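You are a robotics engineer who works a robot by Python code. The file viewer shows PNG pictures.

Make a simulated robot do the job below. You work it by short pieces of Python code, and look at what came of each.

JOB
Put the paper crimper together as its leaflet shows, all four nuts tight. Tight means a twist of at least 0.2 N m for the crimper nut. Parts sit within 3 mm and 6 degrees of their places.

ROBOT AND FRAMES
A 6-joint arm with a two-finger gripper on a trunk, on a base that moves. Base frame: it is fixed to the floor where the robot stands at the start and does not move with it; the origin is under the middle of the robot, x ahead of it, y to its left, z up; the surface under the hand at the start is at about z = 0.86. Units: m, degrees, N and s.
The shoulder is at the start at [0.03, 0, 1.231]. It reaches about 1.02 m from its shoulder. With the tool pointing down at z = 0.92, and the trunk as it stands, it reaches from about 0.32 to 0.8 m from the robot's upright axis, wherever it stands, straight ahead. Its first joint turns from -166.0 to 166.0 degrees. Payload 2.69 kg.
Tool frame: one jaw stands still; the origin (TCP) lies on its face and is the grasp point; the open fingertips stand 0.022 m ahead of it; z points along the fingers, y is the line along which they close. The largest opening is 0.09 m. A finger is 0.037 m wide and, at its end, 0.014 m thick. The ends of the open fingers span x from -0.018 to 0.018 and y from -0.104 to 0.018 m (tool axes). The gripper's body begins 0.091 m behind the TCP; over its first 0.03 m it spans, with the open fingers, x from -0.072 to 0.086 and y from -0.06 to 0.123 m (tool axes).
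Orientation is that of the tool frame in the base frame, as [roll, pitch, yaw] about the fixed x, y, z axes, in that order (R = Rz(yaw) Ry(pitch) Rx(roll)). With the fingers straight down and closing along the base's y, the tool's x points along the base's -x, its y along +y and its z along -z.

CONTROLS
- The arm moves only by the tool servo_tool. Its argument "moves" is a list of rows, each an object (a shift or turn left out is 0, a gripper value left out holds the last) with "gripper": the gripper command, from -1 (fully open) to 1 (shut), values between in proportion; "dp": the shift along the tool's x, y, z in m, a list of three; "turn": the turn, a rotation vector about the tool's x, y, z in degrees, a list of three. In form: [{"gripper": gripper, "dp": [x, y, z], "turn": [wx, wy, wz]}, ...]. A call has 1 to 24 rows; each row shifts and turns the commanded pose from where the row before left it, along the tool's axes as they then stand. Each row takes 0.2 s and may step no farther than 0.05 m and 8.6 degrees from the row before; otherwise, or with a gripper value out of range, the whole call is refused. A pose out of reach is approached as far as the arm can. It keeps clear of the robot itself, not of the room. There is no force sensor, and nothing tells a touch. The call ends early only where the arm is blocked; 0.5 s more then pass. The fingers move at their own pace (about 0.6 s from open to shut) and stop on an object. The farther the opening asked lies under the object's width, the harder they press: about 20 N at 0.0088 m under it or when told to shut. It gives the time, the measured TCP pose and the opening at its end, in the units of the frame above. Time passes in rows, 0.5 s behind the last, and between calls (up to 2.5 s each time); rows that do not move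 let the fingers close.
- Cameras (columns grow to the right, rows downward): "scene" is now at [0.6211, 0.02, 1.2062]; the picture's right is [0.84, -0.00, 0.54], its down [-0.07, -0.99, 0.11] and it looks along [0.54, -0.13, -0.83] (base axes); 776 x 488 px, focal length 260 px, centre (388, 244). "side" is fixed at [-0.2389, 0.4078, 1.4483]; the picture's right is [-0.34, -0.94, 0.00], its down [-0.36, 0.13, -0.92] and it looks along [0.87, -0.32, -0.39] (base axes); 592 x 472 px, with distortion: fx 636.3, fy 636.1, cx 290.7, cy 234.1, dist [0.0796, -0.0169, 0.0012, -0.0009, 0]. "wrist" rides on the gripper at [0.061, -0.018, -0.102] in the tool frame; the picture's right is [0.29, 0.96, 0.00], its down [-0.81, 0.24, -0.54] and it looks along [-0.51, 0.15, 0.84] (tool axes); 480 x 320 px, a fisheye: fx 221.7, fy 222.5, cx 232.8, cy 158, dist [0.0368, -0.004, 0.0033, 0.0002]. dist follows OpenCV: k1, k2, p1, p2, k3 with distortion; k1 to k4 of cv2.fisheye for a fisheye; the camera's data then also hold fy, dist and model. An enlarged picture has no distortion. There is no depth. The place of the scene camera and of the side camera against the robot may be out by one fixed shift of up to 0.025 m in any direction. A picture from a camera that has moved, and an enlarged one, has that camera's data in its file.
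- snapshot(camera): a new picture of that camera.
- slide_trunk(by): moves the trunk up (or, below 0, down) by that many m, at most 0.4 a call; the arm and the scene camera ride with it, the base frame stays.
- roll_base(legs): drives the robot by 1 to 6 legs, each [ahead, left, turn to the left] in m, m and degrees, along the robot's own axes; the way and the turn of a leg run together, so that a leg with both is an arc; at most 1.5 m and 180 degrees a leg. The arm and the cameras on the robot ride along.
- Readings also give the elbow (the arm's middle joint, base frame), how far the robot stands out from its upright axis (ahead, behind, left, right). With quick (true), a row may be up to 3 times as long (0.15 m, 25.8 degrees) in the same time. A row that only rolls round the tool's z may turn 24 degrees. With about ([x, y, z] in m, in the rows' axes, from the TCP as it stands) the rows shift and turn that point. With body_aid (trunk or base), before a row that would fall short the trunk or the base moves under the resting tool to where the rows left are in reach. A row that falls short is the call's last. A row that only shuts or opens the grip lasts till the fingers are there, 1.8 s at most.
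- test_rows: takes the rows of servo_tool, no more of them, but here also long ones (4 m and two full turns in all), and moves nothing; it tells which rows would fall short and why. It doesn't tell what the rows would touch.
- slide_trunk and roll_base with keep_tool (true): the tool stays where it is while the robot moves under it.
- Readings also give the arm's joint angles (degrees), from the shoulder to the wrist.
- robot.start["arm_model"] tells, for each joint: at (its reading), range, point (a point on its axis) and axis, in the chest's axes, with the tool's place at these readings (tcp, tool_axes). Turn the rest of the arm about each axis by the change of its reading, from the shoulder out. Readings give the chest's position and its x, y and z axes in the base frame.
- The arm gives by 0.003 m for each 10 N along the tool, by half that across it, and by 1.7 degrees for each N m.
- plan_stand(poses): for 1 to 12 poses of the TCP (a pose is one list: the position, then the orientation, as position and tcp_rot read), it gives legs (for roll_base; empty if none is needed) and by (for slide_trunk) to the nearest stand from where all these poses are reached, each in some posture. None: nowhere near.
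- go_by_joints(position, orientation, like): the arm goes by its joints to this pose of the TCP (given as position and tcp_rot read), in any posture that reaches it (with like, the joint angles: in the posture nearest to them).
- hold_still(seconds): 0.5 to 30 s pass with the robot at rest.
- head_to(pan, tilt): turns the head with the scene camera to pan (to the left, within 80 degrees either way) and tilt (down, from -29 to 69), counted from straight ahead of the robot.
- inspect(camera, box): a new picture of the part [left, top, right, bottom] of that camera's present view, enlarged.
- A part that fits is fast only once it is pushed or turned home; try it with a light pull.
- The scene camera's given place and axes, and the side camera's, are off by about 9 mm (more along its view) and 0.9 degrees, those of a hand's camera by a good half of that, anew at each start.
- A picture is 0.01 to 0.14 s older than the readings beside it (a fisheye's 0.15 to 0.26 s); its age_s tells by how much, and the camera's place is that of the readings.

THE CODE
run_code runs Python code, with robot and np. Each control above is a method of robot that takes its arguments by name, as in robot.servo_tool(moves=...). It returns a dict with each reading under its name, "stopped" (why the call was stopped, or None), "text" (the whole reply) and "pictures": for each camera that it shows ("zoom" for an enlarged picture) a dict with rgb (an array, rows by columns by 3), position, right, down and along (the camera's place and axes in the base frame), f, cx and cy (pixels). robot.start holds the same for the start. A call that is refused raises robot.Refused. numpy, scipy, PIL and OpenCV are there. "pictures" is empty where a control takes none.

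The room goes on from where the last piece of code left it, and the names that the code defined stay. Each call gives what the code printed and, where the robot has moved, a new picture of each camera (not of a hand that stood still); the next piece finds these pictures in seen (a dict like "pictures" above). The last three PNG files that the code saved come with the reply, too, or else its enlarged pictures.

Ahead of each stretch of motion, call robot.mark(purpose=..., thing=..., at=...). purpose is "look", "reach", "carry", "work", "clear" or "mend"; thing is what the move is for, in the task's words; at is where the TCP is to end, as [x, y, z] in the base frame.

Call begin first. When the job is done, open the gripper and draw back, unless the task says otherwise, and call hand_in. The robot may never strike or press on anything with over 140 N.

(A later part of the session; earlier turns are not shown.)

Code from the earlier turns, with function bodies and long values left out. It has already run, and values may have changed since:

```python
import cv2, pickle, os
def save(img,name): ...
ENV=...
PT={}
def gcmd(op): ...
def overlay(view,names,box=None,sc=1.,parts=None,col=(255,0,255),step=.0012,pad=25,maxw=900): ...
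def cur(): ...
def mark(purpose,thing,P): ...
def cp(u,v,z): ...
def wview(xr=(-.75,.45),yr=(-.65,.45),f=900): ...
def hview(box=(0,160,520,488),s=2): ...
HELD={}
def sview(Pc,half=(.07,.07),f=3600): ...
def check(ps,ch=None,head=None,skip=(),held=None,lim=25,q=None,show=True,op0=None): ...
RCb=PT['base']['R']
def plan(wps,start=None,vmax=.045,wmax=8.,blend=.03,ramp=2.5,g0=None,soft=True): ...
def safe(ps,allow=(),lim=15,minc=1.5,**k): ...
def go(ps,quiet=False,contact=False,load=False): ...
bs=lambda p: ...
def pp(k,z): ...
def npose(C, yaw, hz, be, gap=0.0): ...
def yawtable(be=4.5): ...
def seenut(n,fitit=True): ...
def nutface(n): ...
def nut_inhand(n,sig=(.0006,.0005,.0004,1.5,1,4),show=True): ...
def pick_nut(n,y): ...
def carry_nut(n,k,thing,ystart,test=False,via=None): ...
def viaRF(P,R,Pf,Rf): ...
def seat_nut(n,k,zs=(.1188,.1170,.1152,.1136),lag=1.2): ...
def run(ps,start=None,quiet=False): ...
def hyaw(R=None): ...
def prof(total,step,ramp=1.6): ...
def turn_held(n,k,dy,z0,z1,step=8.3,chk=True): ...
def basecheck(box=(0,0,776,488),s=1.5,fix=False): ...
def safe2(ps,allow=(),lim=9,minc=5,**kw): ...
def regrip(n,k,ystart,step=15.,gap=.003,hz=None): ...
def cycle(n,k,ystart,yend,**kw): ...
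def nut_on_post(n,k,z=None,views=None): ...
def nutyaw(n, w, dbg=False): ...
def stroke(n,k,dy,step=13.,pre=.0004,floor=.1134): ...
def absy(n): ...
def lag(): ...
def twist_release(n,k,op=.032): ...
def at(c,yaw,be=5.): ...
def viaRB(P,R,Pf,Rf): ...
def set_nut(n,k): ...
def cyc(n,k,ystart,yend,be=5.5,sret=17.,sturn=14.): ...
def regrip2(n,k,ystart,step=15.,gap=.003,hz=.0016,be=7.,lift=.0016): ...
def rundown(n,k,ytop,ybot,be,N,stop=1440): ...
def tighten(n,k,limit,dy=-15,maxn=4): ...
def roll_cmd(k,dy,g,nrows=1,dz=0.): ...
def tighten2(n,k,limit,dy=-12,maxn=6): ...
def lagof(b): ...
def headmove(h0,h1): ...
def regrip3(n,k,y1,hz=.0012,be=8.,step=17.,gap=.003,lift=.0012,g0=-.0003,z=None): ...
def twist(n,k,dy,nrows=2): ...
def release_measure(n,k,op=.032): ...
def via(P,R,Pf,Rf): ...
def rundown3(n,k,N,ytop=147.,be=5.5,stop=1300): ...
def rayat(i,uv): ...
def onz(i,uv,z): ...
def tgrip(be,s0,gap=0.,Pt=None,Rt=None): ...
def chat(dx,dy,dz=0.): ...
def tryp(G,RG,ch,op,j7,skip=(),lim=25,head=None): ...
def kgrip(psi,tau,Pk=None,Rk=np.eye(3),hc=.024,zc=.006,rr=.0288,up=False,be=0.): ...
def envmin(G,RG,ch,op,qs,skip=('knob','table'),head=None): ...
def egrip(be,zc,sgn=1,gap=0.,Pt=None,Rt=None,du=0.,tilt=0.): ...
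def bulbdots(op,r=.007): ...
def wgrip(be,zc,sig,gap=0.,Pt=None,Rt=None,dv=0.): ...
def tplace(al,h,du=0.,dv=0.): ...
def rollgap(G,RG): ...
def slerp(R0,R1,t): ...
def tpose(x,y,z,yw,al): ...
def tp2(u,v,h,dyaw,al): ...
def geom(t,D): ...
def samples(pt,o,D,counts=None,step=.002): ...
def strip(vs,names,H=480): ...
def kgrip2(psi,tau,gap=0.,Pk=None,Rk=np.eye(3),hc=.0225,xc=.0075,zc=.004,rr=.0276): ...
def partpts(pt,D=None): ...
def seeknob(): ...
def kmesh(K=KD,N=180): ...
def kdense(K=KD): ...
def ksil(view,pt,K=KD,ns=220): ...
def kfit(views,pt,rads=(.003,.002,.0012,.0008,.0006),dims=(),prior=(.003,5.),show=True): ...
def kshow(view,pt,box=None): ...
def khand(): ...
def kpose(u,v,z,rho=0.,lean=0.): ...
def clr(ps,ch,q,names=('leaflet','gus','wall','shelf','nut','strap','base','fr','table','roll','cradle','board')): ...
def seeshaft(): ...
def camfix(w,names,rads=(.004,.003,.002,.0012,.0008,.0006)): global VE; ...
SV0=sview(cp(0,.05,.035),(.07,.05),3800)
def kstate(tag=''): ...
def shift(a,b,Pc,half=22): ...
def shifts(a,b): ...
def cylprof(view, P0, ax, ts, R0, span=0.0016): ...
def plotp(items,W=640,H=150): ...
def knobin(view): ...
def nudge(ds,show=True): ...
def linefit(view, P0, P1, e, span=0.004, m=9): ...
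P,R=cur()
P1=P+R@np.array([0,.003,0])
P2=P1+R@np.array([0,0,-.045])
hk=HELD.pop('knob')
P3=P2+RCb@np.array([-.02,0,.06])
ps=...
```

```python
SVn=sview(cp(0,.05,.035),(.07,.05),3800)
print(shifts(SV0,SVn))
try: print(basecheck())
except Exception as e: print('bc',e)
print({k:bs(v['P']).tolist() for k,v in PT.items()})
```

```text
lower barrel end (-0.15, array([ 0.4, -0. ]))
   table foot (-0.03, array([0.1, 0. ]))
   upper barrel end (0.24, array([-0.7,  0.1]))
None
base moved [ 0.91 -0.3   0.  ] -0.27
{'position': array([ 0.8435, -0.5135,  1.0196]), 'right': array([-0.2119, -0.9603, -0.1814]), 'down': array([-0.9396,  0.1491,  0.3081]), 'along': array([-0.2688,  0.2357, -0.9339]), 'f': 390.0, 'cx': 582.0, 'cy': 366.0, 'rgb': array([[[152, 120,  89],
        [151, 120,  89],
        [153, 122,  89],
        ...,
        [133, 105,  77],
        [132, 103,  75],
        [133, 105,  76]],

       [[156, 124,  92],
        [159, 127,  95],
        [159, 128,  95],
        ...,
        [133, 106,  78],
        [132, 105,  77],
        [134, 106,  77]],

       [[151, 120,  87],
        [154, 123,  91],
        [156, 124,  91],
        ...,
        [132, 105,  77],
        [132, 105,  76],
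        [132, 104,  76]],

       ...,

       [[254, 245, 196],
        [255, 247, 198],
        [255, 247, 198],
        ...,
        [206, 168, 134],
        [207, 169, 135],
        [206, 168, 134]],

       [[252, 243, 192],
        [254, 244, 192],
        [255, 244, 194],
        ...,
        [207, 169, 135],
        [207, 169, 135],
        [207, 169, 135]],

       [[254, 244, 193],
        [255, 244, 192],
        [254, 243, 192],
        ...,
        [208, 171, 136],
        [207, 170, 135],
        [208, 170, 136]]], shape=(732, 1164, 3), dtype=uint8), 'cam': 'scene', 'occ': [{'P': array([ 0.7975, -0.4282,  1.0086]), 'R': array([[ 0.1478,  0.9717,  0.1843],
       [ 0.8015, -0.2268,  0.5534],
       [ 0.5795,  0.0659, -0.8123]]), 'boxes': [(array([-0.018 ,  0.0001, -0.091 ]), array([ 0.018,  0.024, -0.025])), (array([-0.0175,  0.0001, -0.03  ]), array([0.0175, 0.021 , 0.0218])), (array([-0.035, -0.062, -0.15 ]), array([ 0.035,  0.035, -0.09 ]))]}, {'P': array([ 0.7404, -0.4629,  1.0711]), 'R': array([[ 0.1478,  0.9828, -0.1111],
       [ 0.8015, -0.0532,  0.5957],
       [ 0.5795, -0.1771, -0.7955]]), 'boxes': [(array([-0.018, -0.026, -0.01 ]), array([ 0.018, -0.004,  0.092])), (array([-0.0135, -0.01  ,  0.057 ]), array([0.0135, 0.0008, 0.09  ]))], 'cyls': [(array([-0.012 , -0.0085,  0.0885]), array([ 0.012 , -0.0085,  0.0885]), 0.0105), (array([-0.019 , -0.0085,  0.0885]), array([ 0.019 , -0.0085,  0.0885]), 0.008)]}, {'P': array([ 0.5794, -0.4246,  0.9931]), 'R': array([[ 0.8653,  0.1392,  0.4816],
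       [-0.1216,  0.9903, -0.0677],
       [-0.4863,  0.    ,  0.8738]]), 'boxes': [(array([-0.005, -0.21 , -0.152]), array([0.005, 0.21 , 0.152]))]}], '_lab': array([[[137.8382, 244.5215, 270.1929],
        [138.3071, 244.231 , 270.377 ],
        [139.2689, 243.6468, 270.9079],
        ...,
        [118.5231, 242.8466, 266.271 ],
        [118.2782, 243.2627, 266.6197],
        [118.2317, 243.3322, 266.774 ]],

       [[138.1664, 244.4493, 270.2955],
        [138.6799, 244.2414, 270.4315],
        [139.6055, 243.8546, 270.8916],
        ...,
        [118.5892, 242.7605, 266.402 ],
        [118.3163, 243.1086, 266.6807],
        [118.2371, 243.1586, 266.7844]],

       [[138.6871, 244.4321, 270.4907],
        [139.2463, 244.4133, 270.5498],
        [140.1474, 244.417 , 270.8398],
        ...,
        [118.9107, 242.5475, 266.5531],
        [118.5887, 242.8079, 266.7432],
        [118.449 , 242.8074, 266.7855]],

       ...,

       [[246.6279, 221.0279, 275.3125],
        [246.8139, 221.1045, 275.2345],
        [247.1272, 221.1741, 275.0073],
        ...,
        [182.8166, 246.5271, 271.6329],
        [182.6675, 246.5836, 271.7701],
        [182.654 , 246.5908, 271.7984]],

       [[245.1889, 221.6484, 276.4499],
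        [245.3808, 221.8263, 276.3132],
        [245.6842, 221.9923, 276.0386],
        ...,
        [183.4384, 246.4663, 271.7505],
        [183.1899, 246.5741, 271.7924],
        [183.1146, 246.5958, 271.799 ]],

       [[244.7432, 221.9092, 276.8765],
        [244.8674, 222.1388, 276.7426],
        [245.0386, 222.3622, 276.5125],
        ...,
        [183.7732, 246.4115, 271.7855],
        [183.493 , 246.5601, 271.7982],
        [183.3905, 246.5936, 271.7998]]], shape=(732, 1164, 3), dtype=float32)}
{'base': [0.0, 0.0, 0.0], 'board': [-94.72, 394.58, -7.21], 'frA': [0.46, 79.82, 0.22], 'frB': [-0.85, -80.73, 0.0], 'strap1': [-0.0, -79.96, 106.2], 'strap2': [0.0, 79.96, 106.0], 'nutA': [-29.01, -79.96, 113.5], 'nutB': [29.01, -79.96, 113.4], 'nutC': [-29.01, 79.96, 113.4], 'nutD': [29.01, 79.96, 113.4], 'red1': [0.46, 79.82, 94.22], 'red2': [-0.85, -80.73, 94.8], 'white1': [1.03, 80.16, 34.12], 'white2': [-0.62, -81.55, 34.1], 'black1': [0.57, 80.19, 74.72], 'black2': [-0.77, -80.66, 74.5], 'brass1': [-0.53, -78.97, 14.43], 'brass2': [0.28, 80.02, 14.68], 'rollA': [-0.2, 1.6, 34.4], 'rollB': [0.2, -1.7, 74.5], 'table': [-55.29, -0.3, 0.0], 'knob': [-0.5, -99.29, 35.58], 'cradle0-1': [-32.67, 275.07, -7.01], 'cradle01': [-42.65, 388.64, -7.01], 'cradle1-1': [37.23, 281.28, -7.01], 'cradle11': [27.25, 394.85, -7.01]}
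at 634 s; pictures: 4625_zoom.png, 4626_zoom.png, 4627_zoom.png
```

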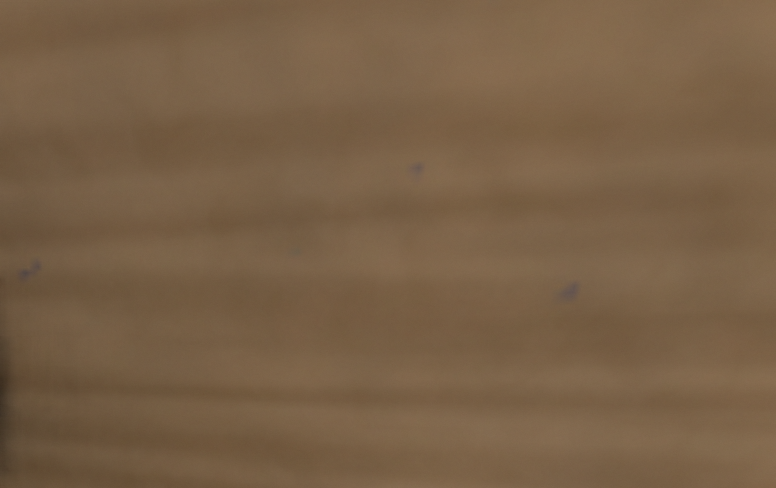

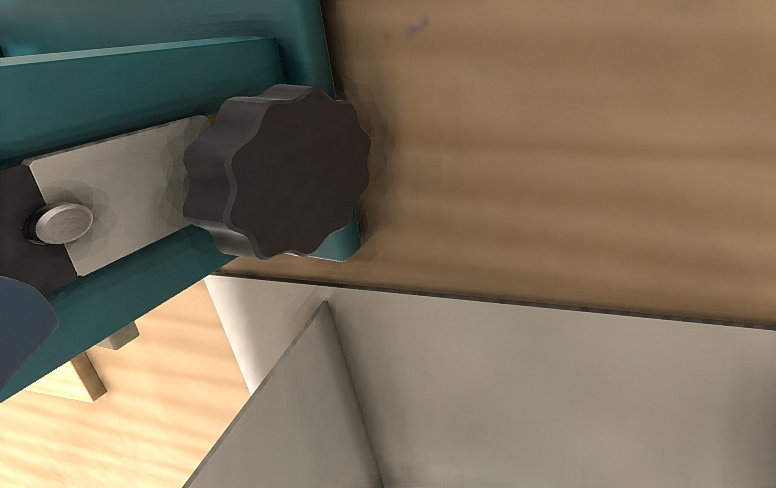

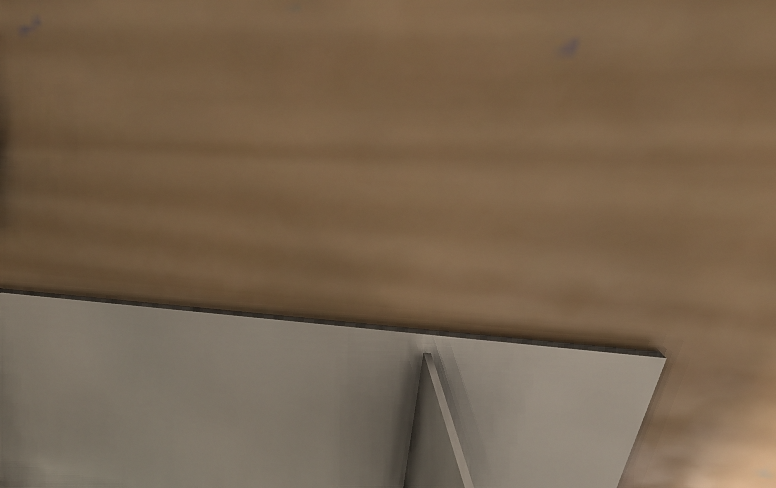

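```python
W=wview((-.6,.5),(-.85,.1),1000)
a=overlay(W,['knob','base','frB','strap1','nutA','nutB'],sc=1.6)
save(a,'a.png')
H=hview((0,100,330,400),3)
b=overlay(H,['knob','base','frB'],sc=1.)
save(b,'b.png')
z=robot.inspect(camera='side',box=[355,160,592,350])['pictures']['zoom']['rgb']
save(cv2.resize(z,None,fx=1.8,fy=1.8,interpolation=cv2.INTER_CUBIC),'c.png')
```

```text
at 634 s; pictures: a.png, b.png, c.png
```

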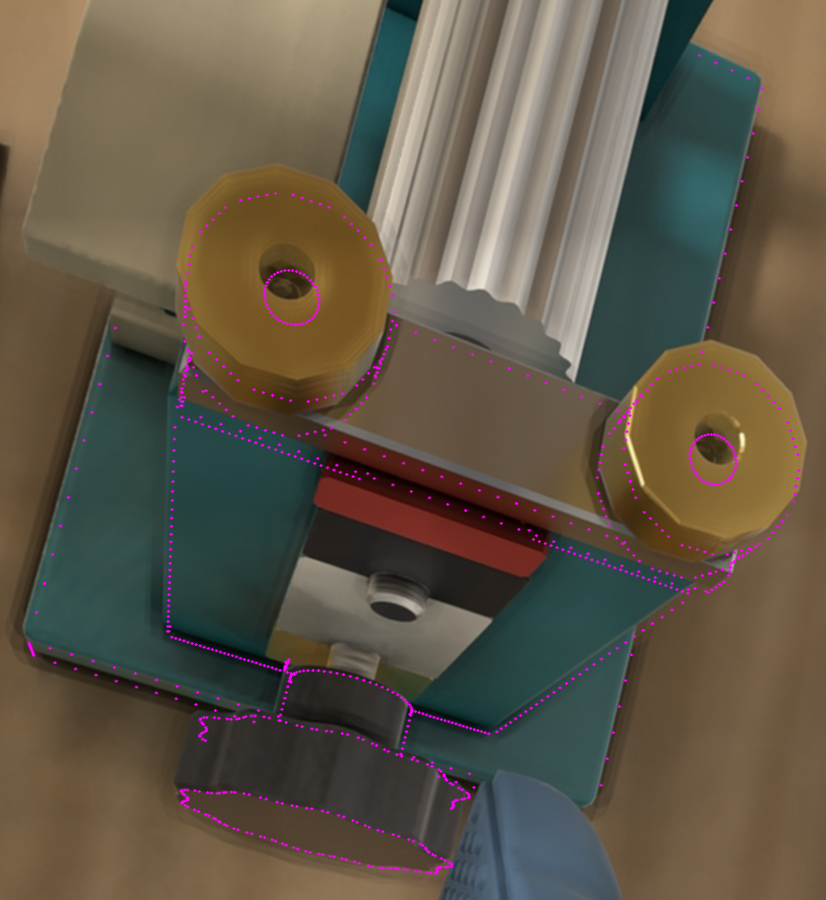

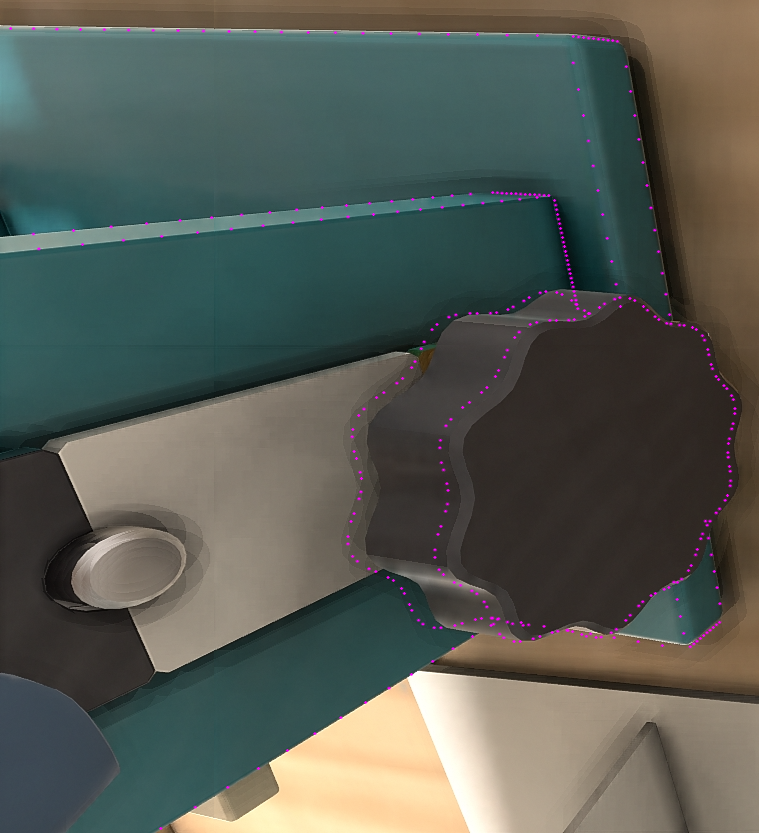

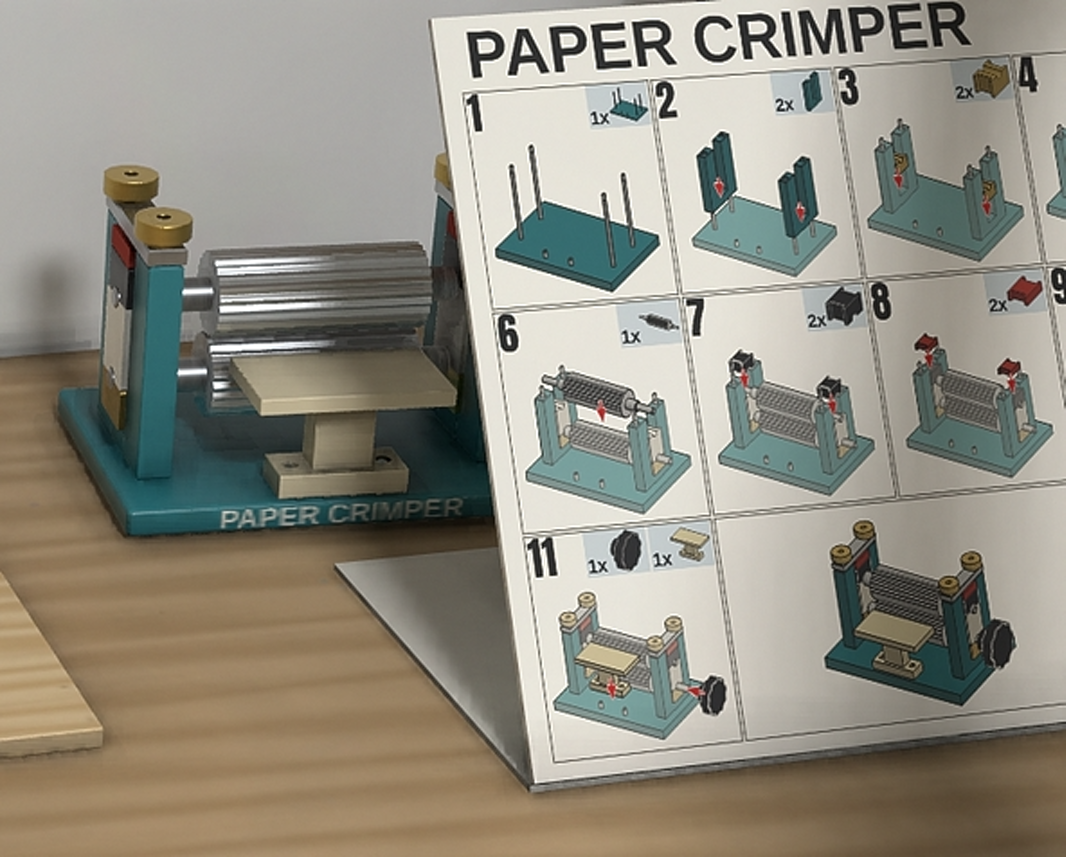

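```python
P,R=cur()
check([(P,R,gcmd(.07))],lim=90,op0=.07)
for d in [(0,-.04,.02),(0,-.05,.03),(0.01,-.04,.0)]:
    P4=P+RCb@np.array(d)
    print(d); check([(P4,R,gcmd(.07))],lim=90,op0=.07)
```

```text
rows 1 ik err 0.0000 q end [29. 54. 65. 37. 73. 58.] max dq  {'nutB:fix': (40, 0), 'strap1:fix': (43, 0), 'red2:fix': (43, 0), 'frB:fix': (47, 0), 'black2:fix': (49, 0), 'base:fix': (50, 0), 'nutA:fix': (51, 0), 'knob:fix': (51, 0), 'nutA:mov': (57, 0), 'wall:pod': (58, 0), 'strap1:mov': (58, 0), 'rollB:fix': (58, 0), 'shelf:arm': (59, 0), 'frB:mov': (61, 0), 'leaflet:body': (62, 0), 'white2:fix': (63, 0), 'base:mov': (67, 0), 'red2:mov': (71, 0), 'gus2:body': (74, 0), 'gus1:mov': (75, 0), 'black2:mov': (75, 0), 'knob:mov': (78, 0), 'leaflet:mov': (79, 0), 'leaflet:arm': (81, 0), 'gus2:arm': (81, 0), 'rollA:fix': (82, 0), 'white2:mov': (85, 0), 'leaflet:cam': (89, 0)}
(0, -0.04, 0.02)
rows 1 ik err 0.0000 q end [32. 54. 60. 35. 77. 58.] max dq  {'shelf:arm': (49, 0), 'leaflet:body': (58, 0), 'gus2:body': (59, 0), 'wall:pod': (62, 0), 'leaflet:mov': (67, 0), 'gus2:mov': (70, 0), 'nutB:fix': (82, 0), 'strap1:fix': (87, 0), 'nutA:fix': (88, 0), 'red2:fix': (88, 0)}
(0, -0.05, 0.03)
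rows 1 ik err 0.0000 q end [33. 54. 59. 35. 79. 58.] max dq  {'shelf:arm': (43, 0), 'leaflet:body': (59, 0), 'gus2:body': (60, 0), 'wall:pod': (62, 0), 'leaflet:mov': (64, 0), 'gus2:mov': (65, 0)}
(0.01, -0.04, 0.0)
rows 1 ik err 0.0000 q end [32. 57. 58. 36. 77. 58.] max dq  {'wall:pod': (52, 0), 'shelf:arm': (62, 0), 'gus2:body': (65, 0), 'leaflet:body': (69, 0), 'gus2:mov': (74, 0), 'knob:fix': (76, 0), 'nutB:fix': (77, 0), 'red2:fix': (81, 0), 'gus2:arm': (82, 0), 'strap1:fix': (82, 0), 'leaflet:arm': (83, 0), 'frB:fix': (84, 0), 'black2:fix': (84, 0), 'leaflet:mov': (85, 0), 'base:fix': (87, 0), 'nutA:mov': (89, 0)}
at 634 s; pictures: none, as the robot has not moved
```

```python
P4=P+RCb@np.array([0,-.04,.012])
ps=plan([(P4,R,.075)],vmax=.03)
if safe(ps,lim=65,op0=.07):
    mark('clear','paper crimper',P4)
    r=go(ps)
    print(shifts(SV0,sview(cp(0,.05,.035),(.07,.05),3800)))
```

```text
rows 10 ik err 0.0000 q end [32. 55. 61. 36. 77. 58.] max dq [1. 0. 1. 0. 1. 0.] {'nutB:fix': (43, 0), 'strap1:fix': (47, 0), 'red2:fix': (47, 0), 'frB:fix': (50, 0), 'black2:fix': (53, 0), 'base:fix': (54, 0), 'nutA:fix': (54, 0), 'knob:fix': (54, 0), 'shelf:arm': (55, 6), 'wall:pod': (58, 0), 'leaflet:body': (58, 7), 'gus2:body': (58, 9), 'nutA:mov': (60, 0), 'rollB:fix': (61, 0), 'strap1:mov': (62, 0)}
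t 635.1 pos [ 0.7888 -0.4676  1.0207] err uvz [ 0.4 -0.4  0.2] deg [0.1  0.14 0.06] open 0.0739 q [32, 54, 0, 62, 36, 77, 57] chest z 1.1407
   lower barrel end (-0.16, array([ 0.5, -0. ]))
   table foot (-0.04, array([0.1, 0. ]))
   upper barrel end (0.24, array([-0.7,  0.1]))
None
at 635 s; pictures: scene, wrist, side, 4645_zoom.png
```

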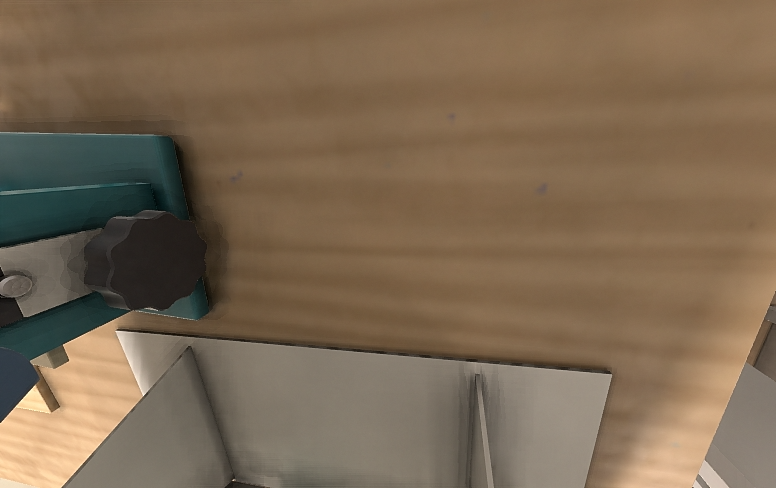

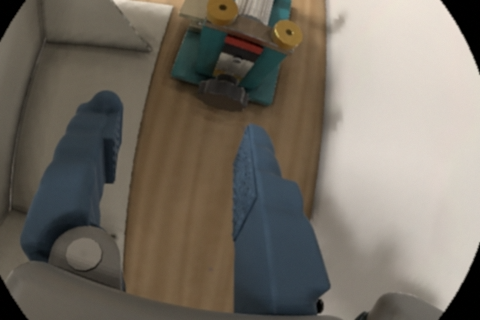

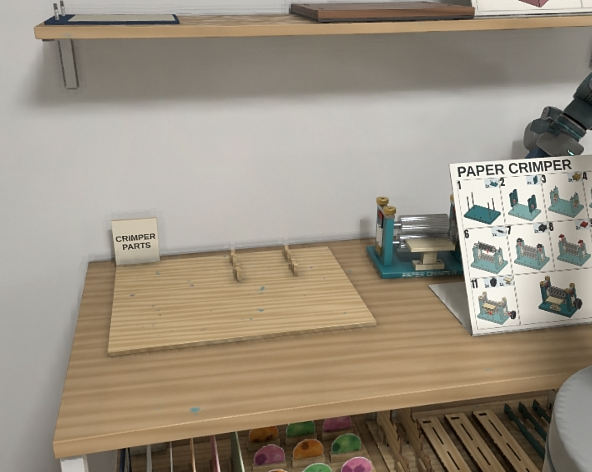

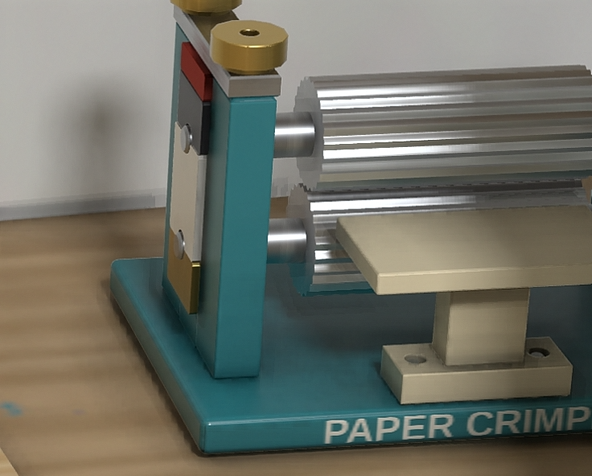

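Request:
hand_in()

```text
Handed in.
```

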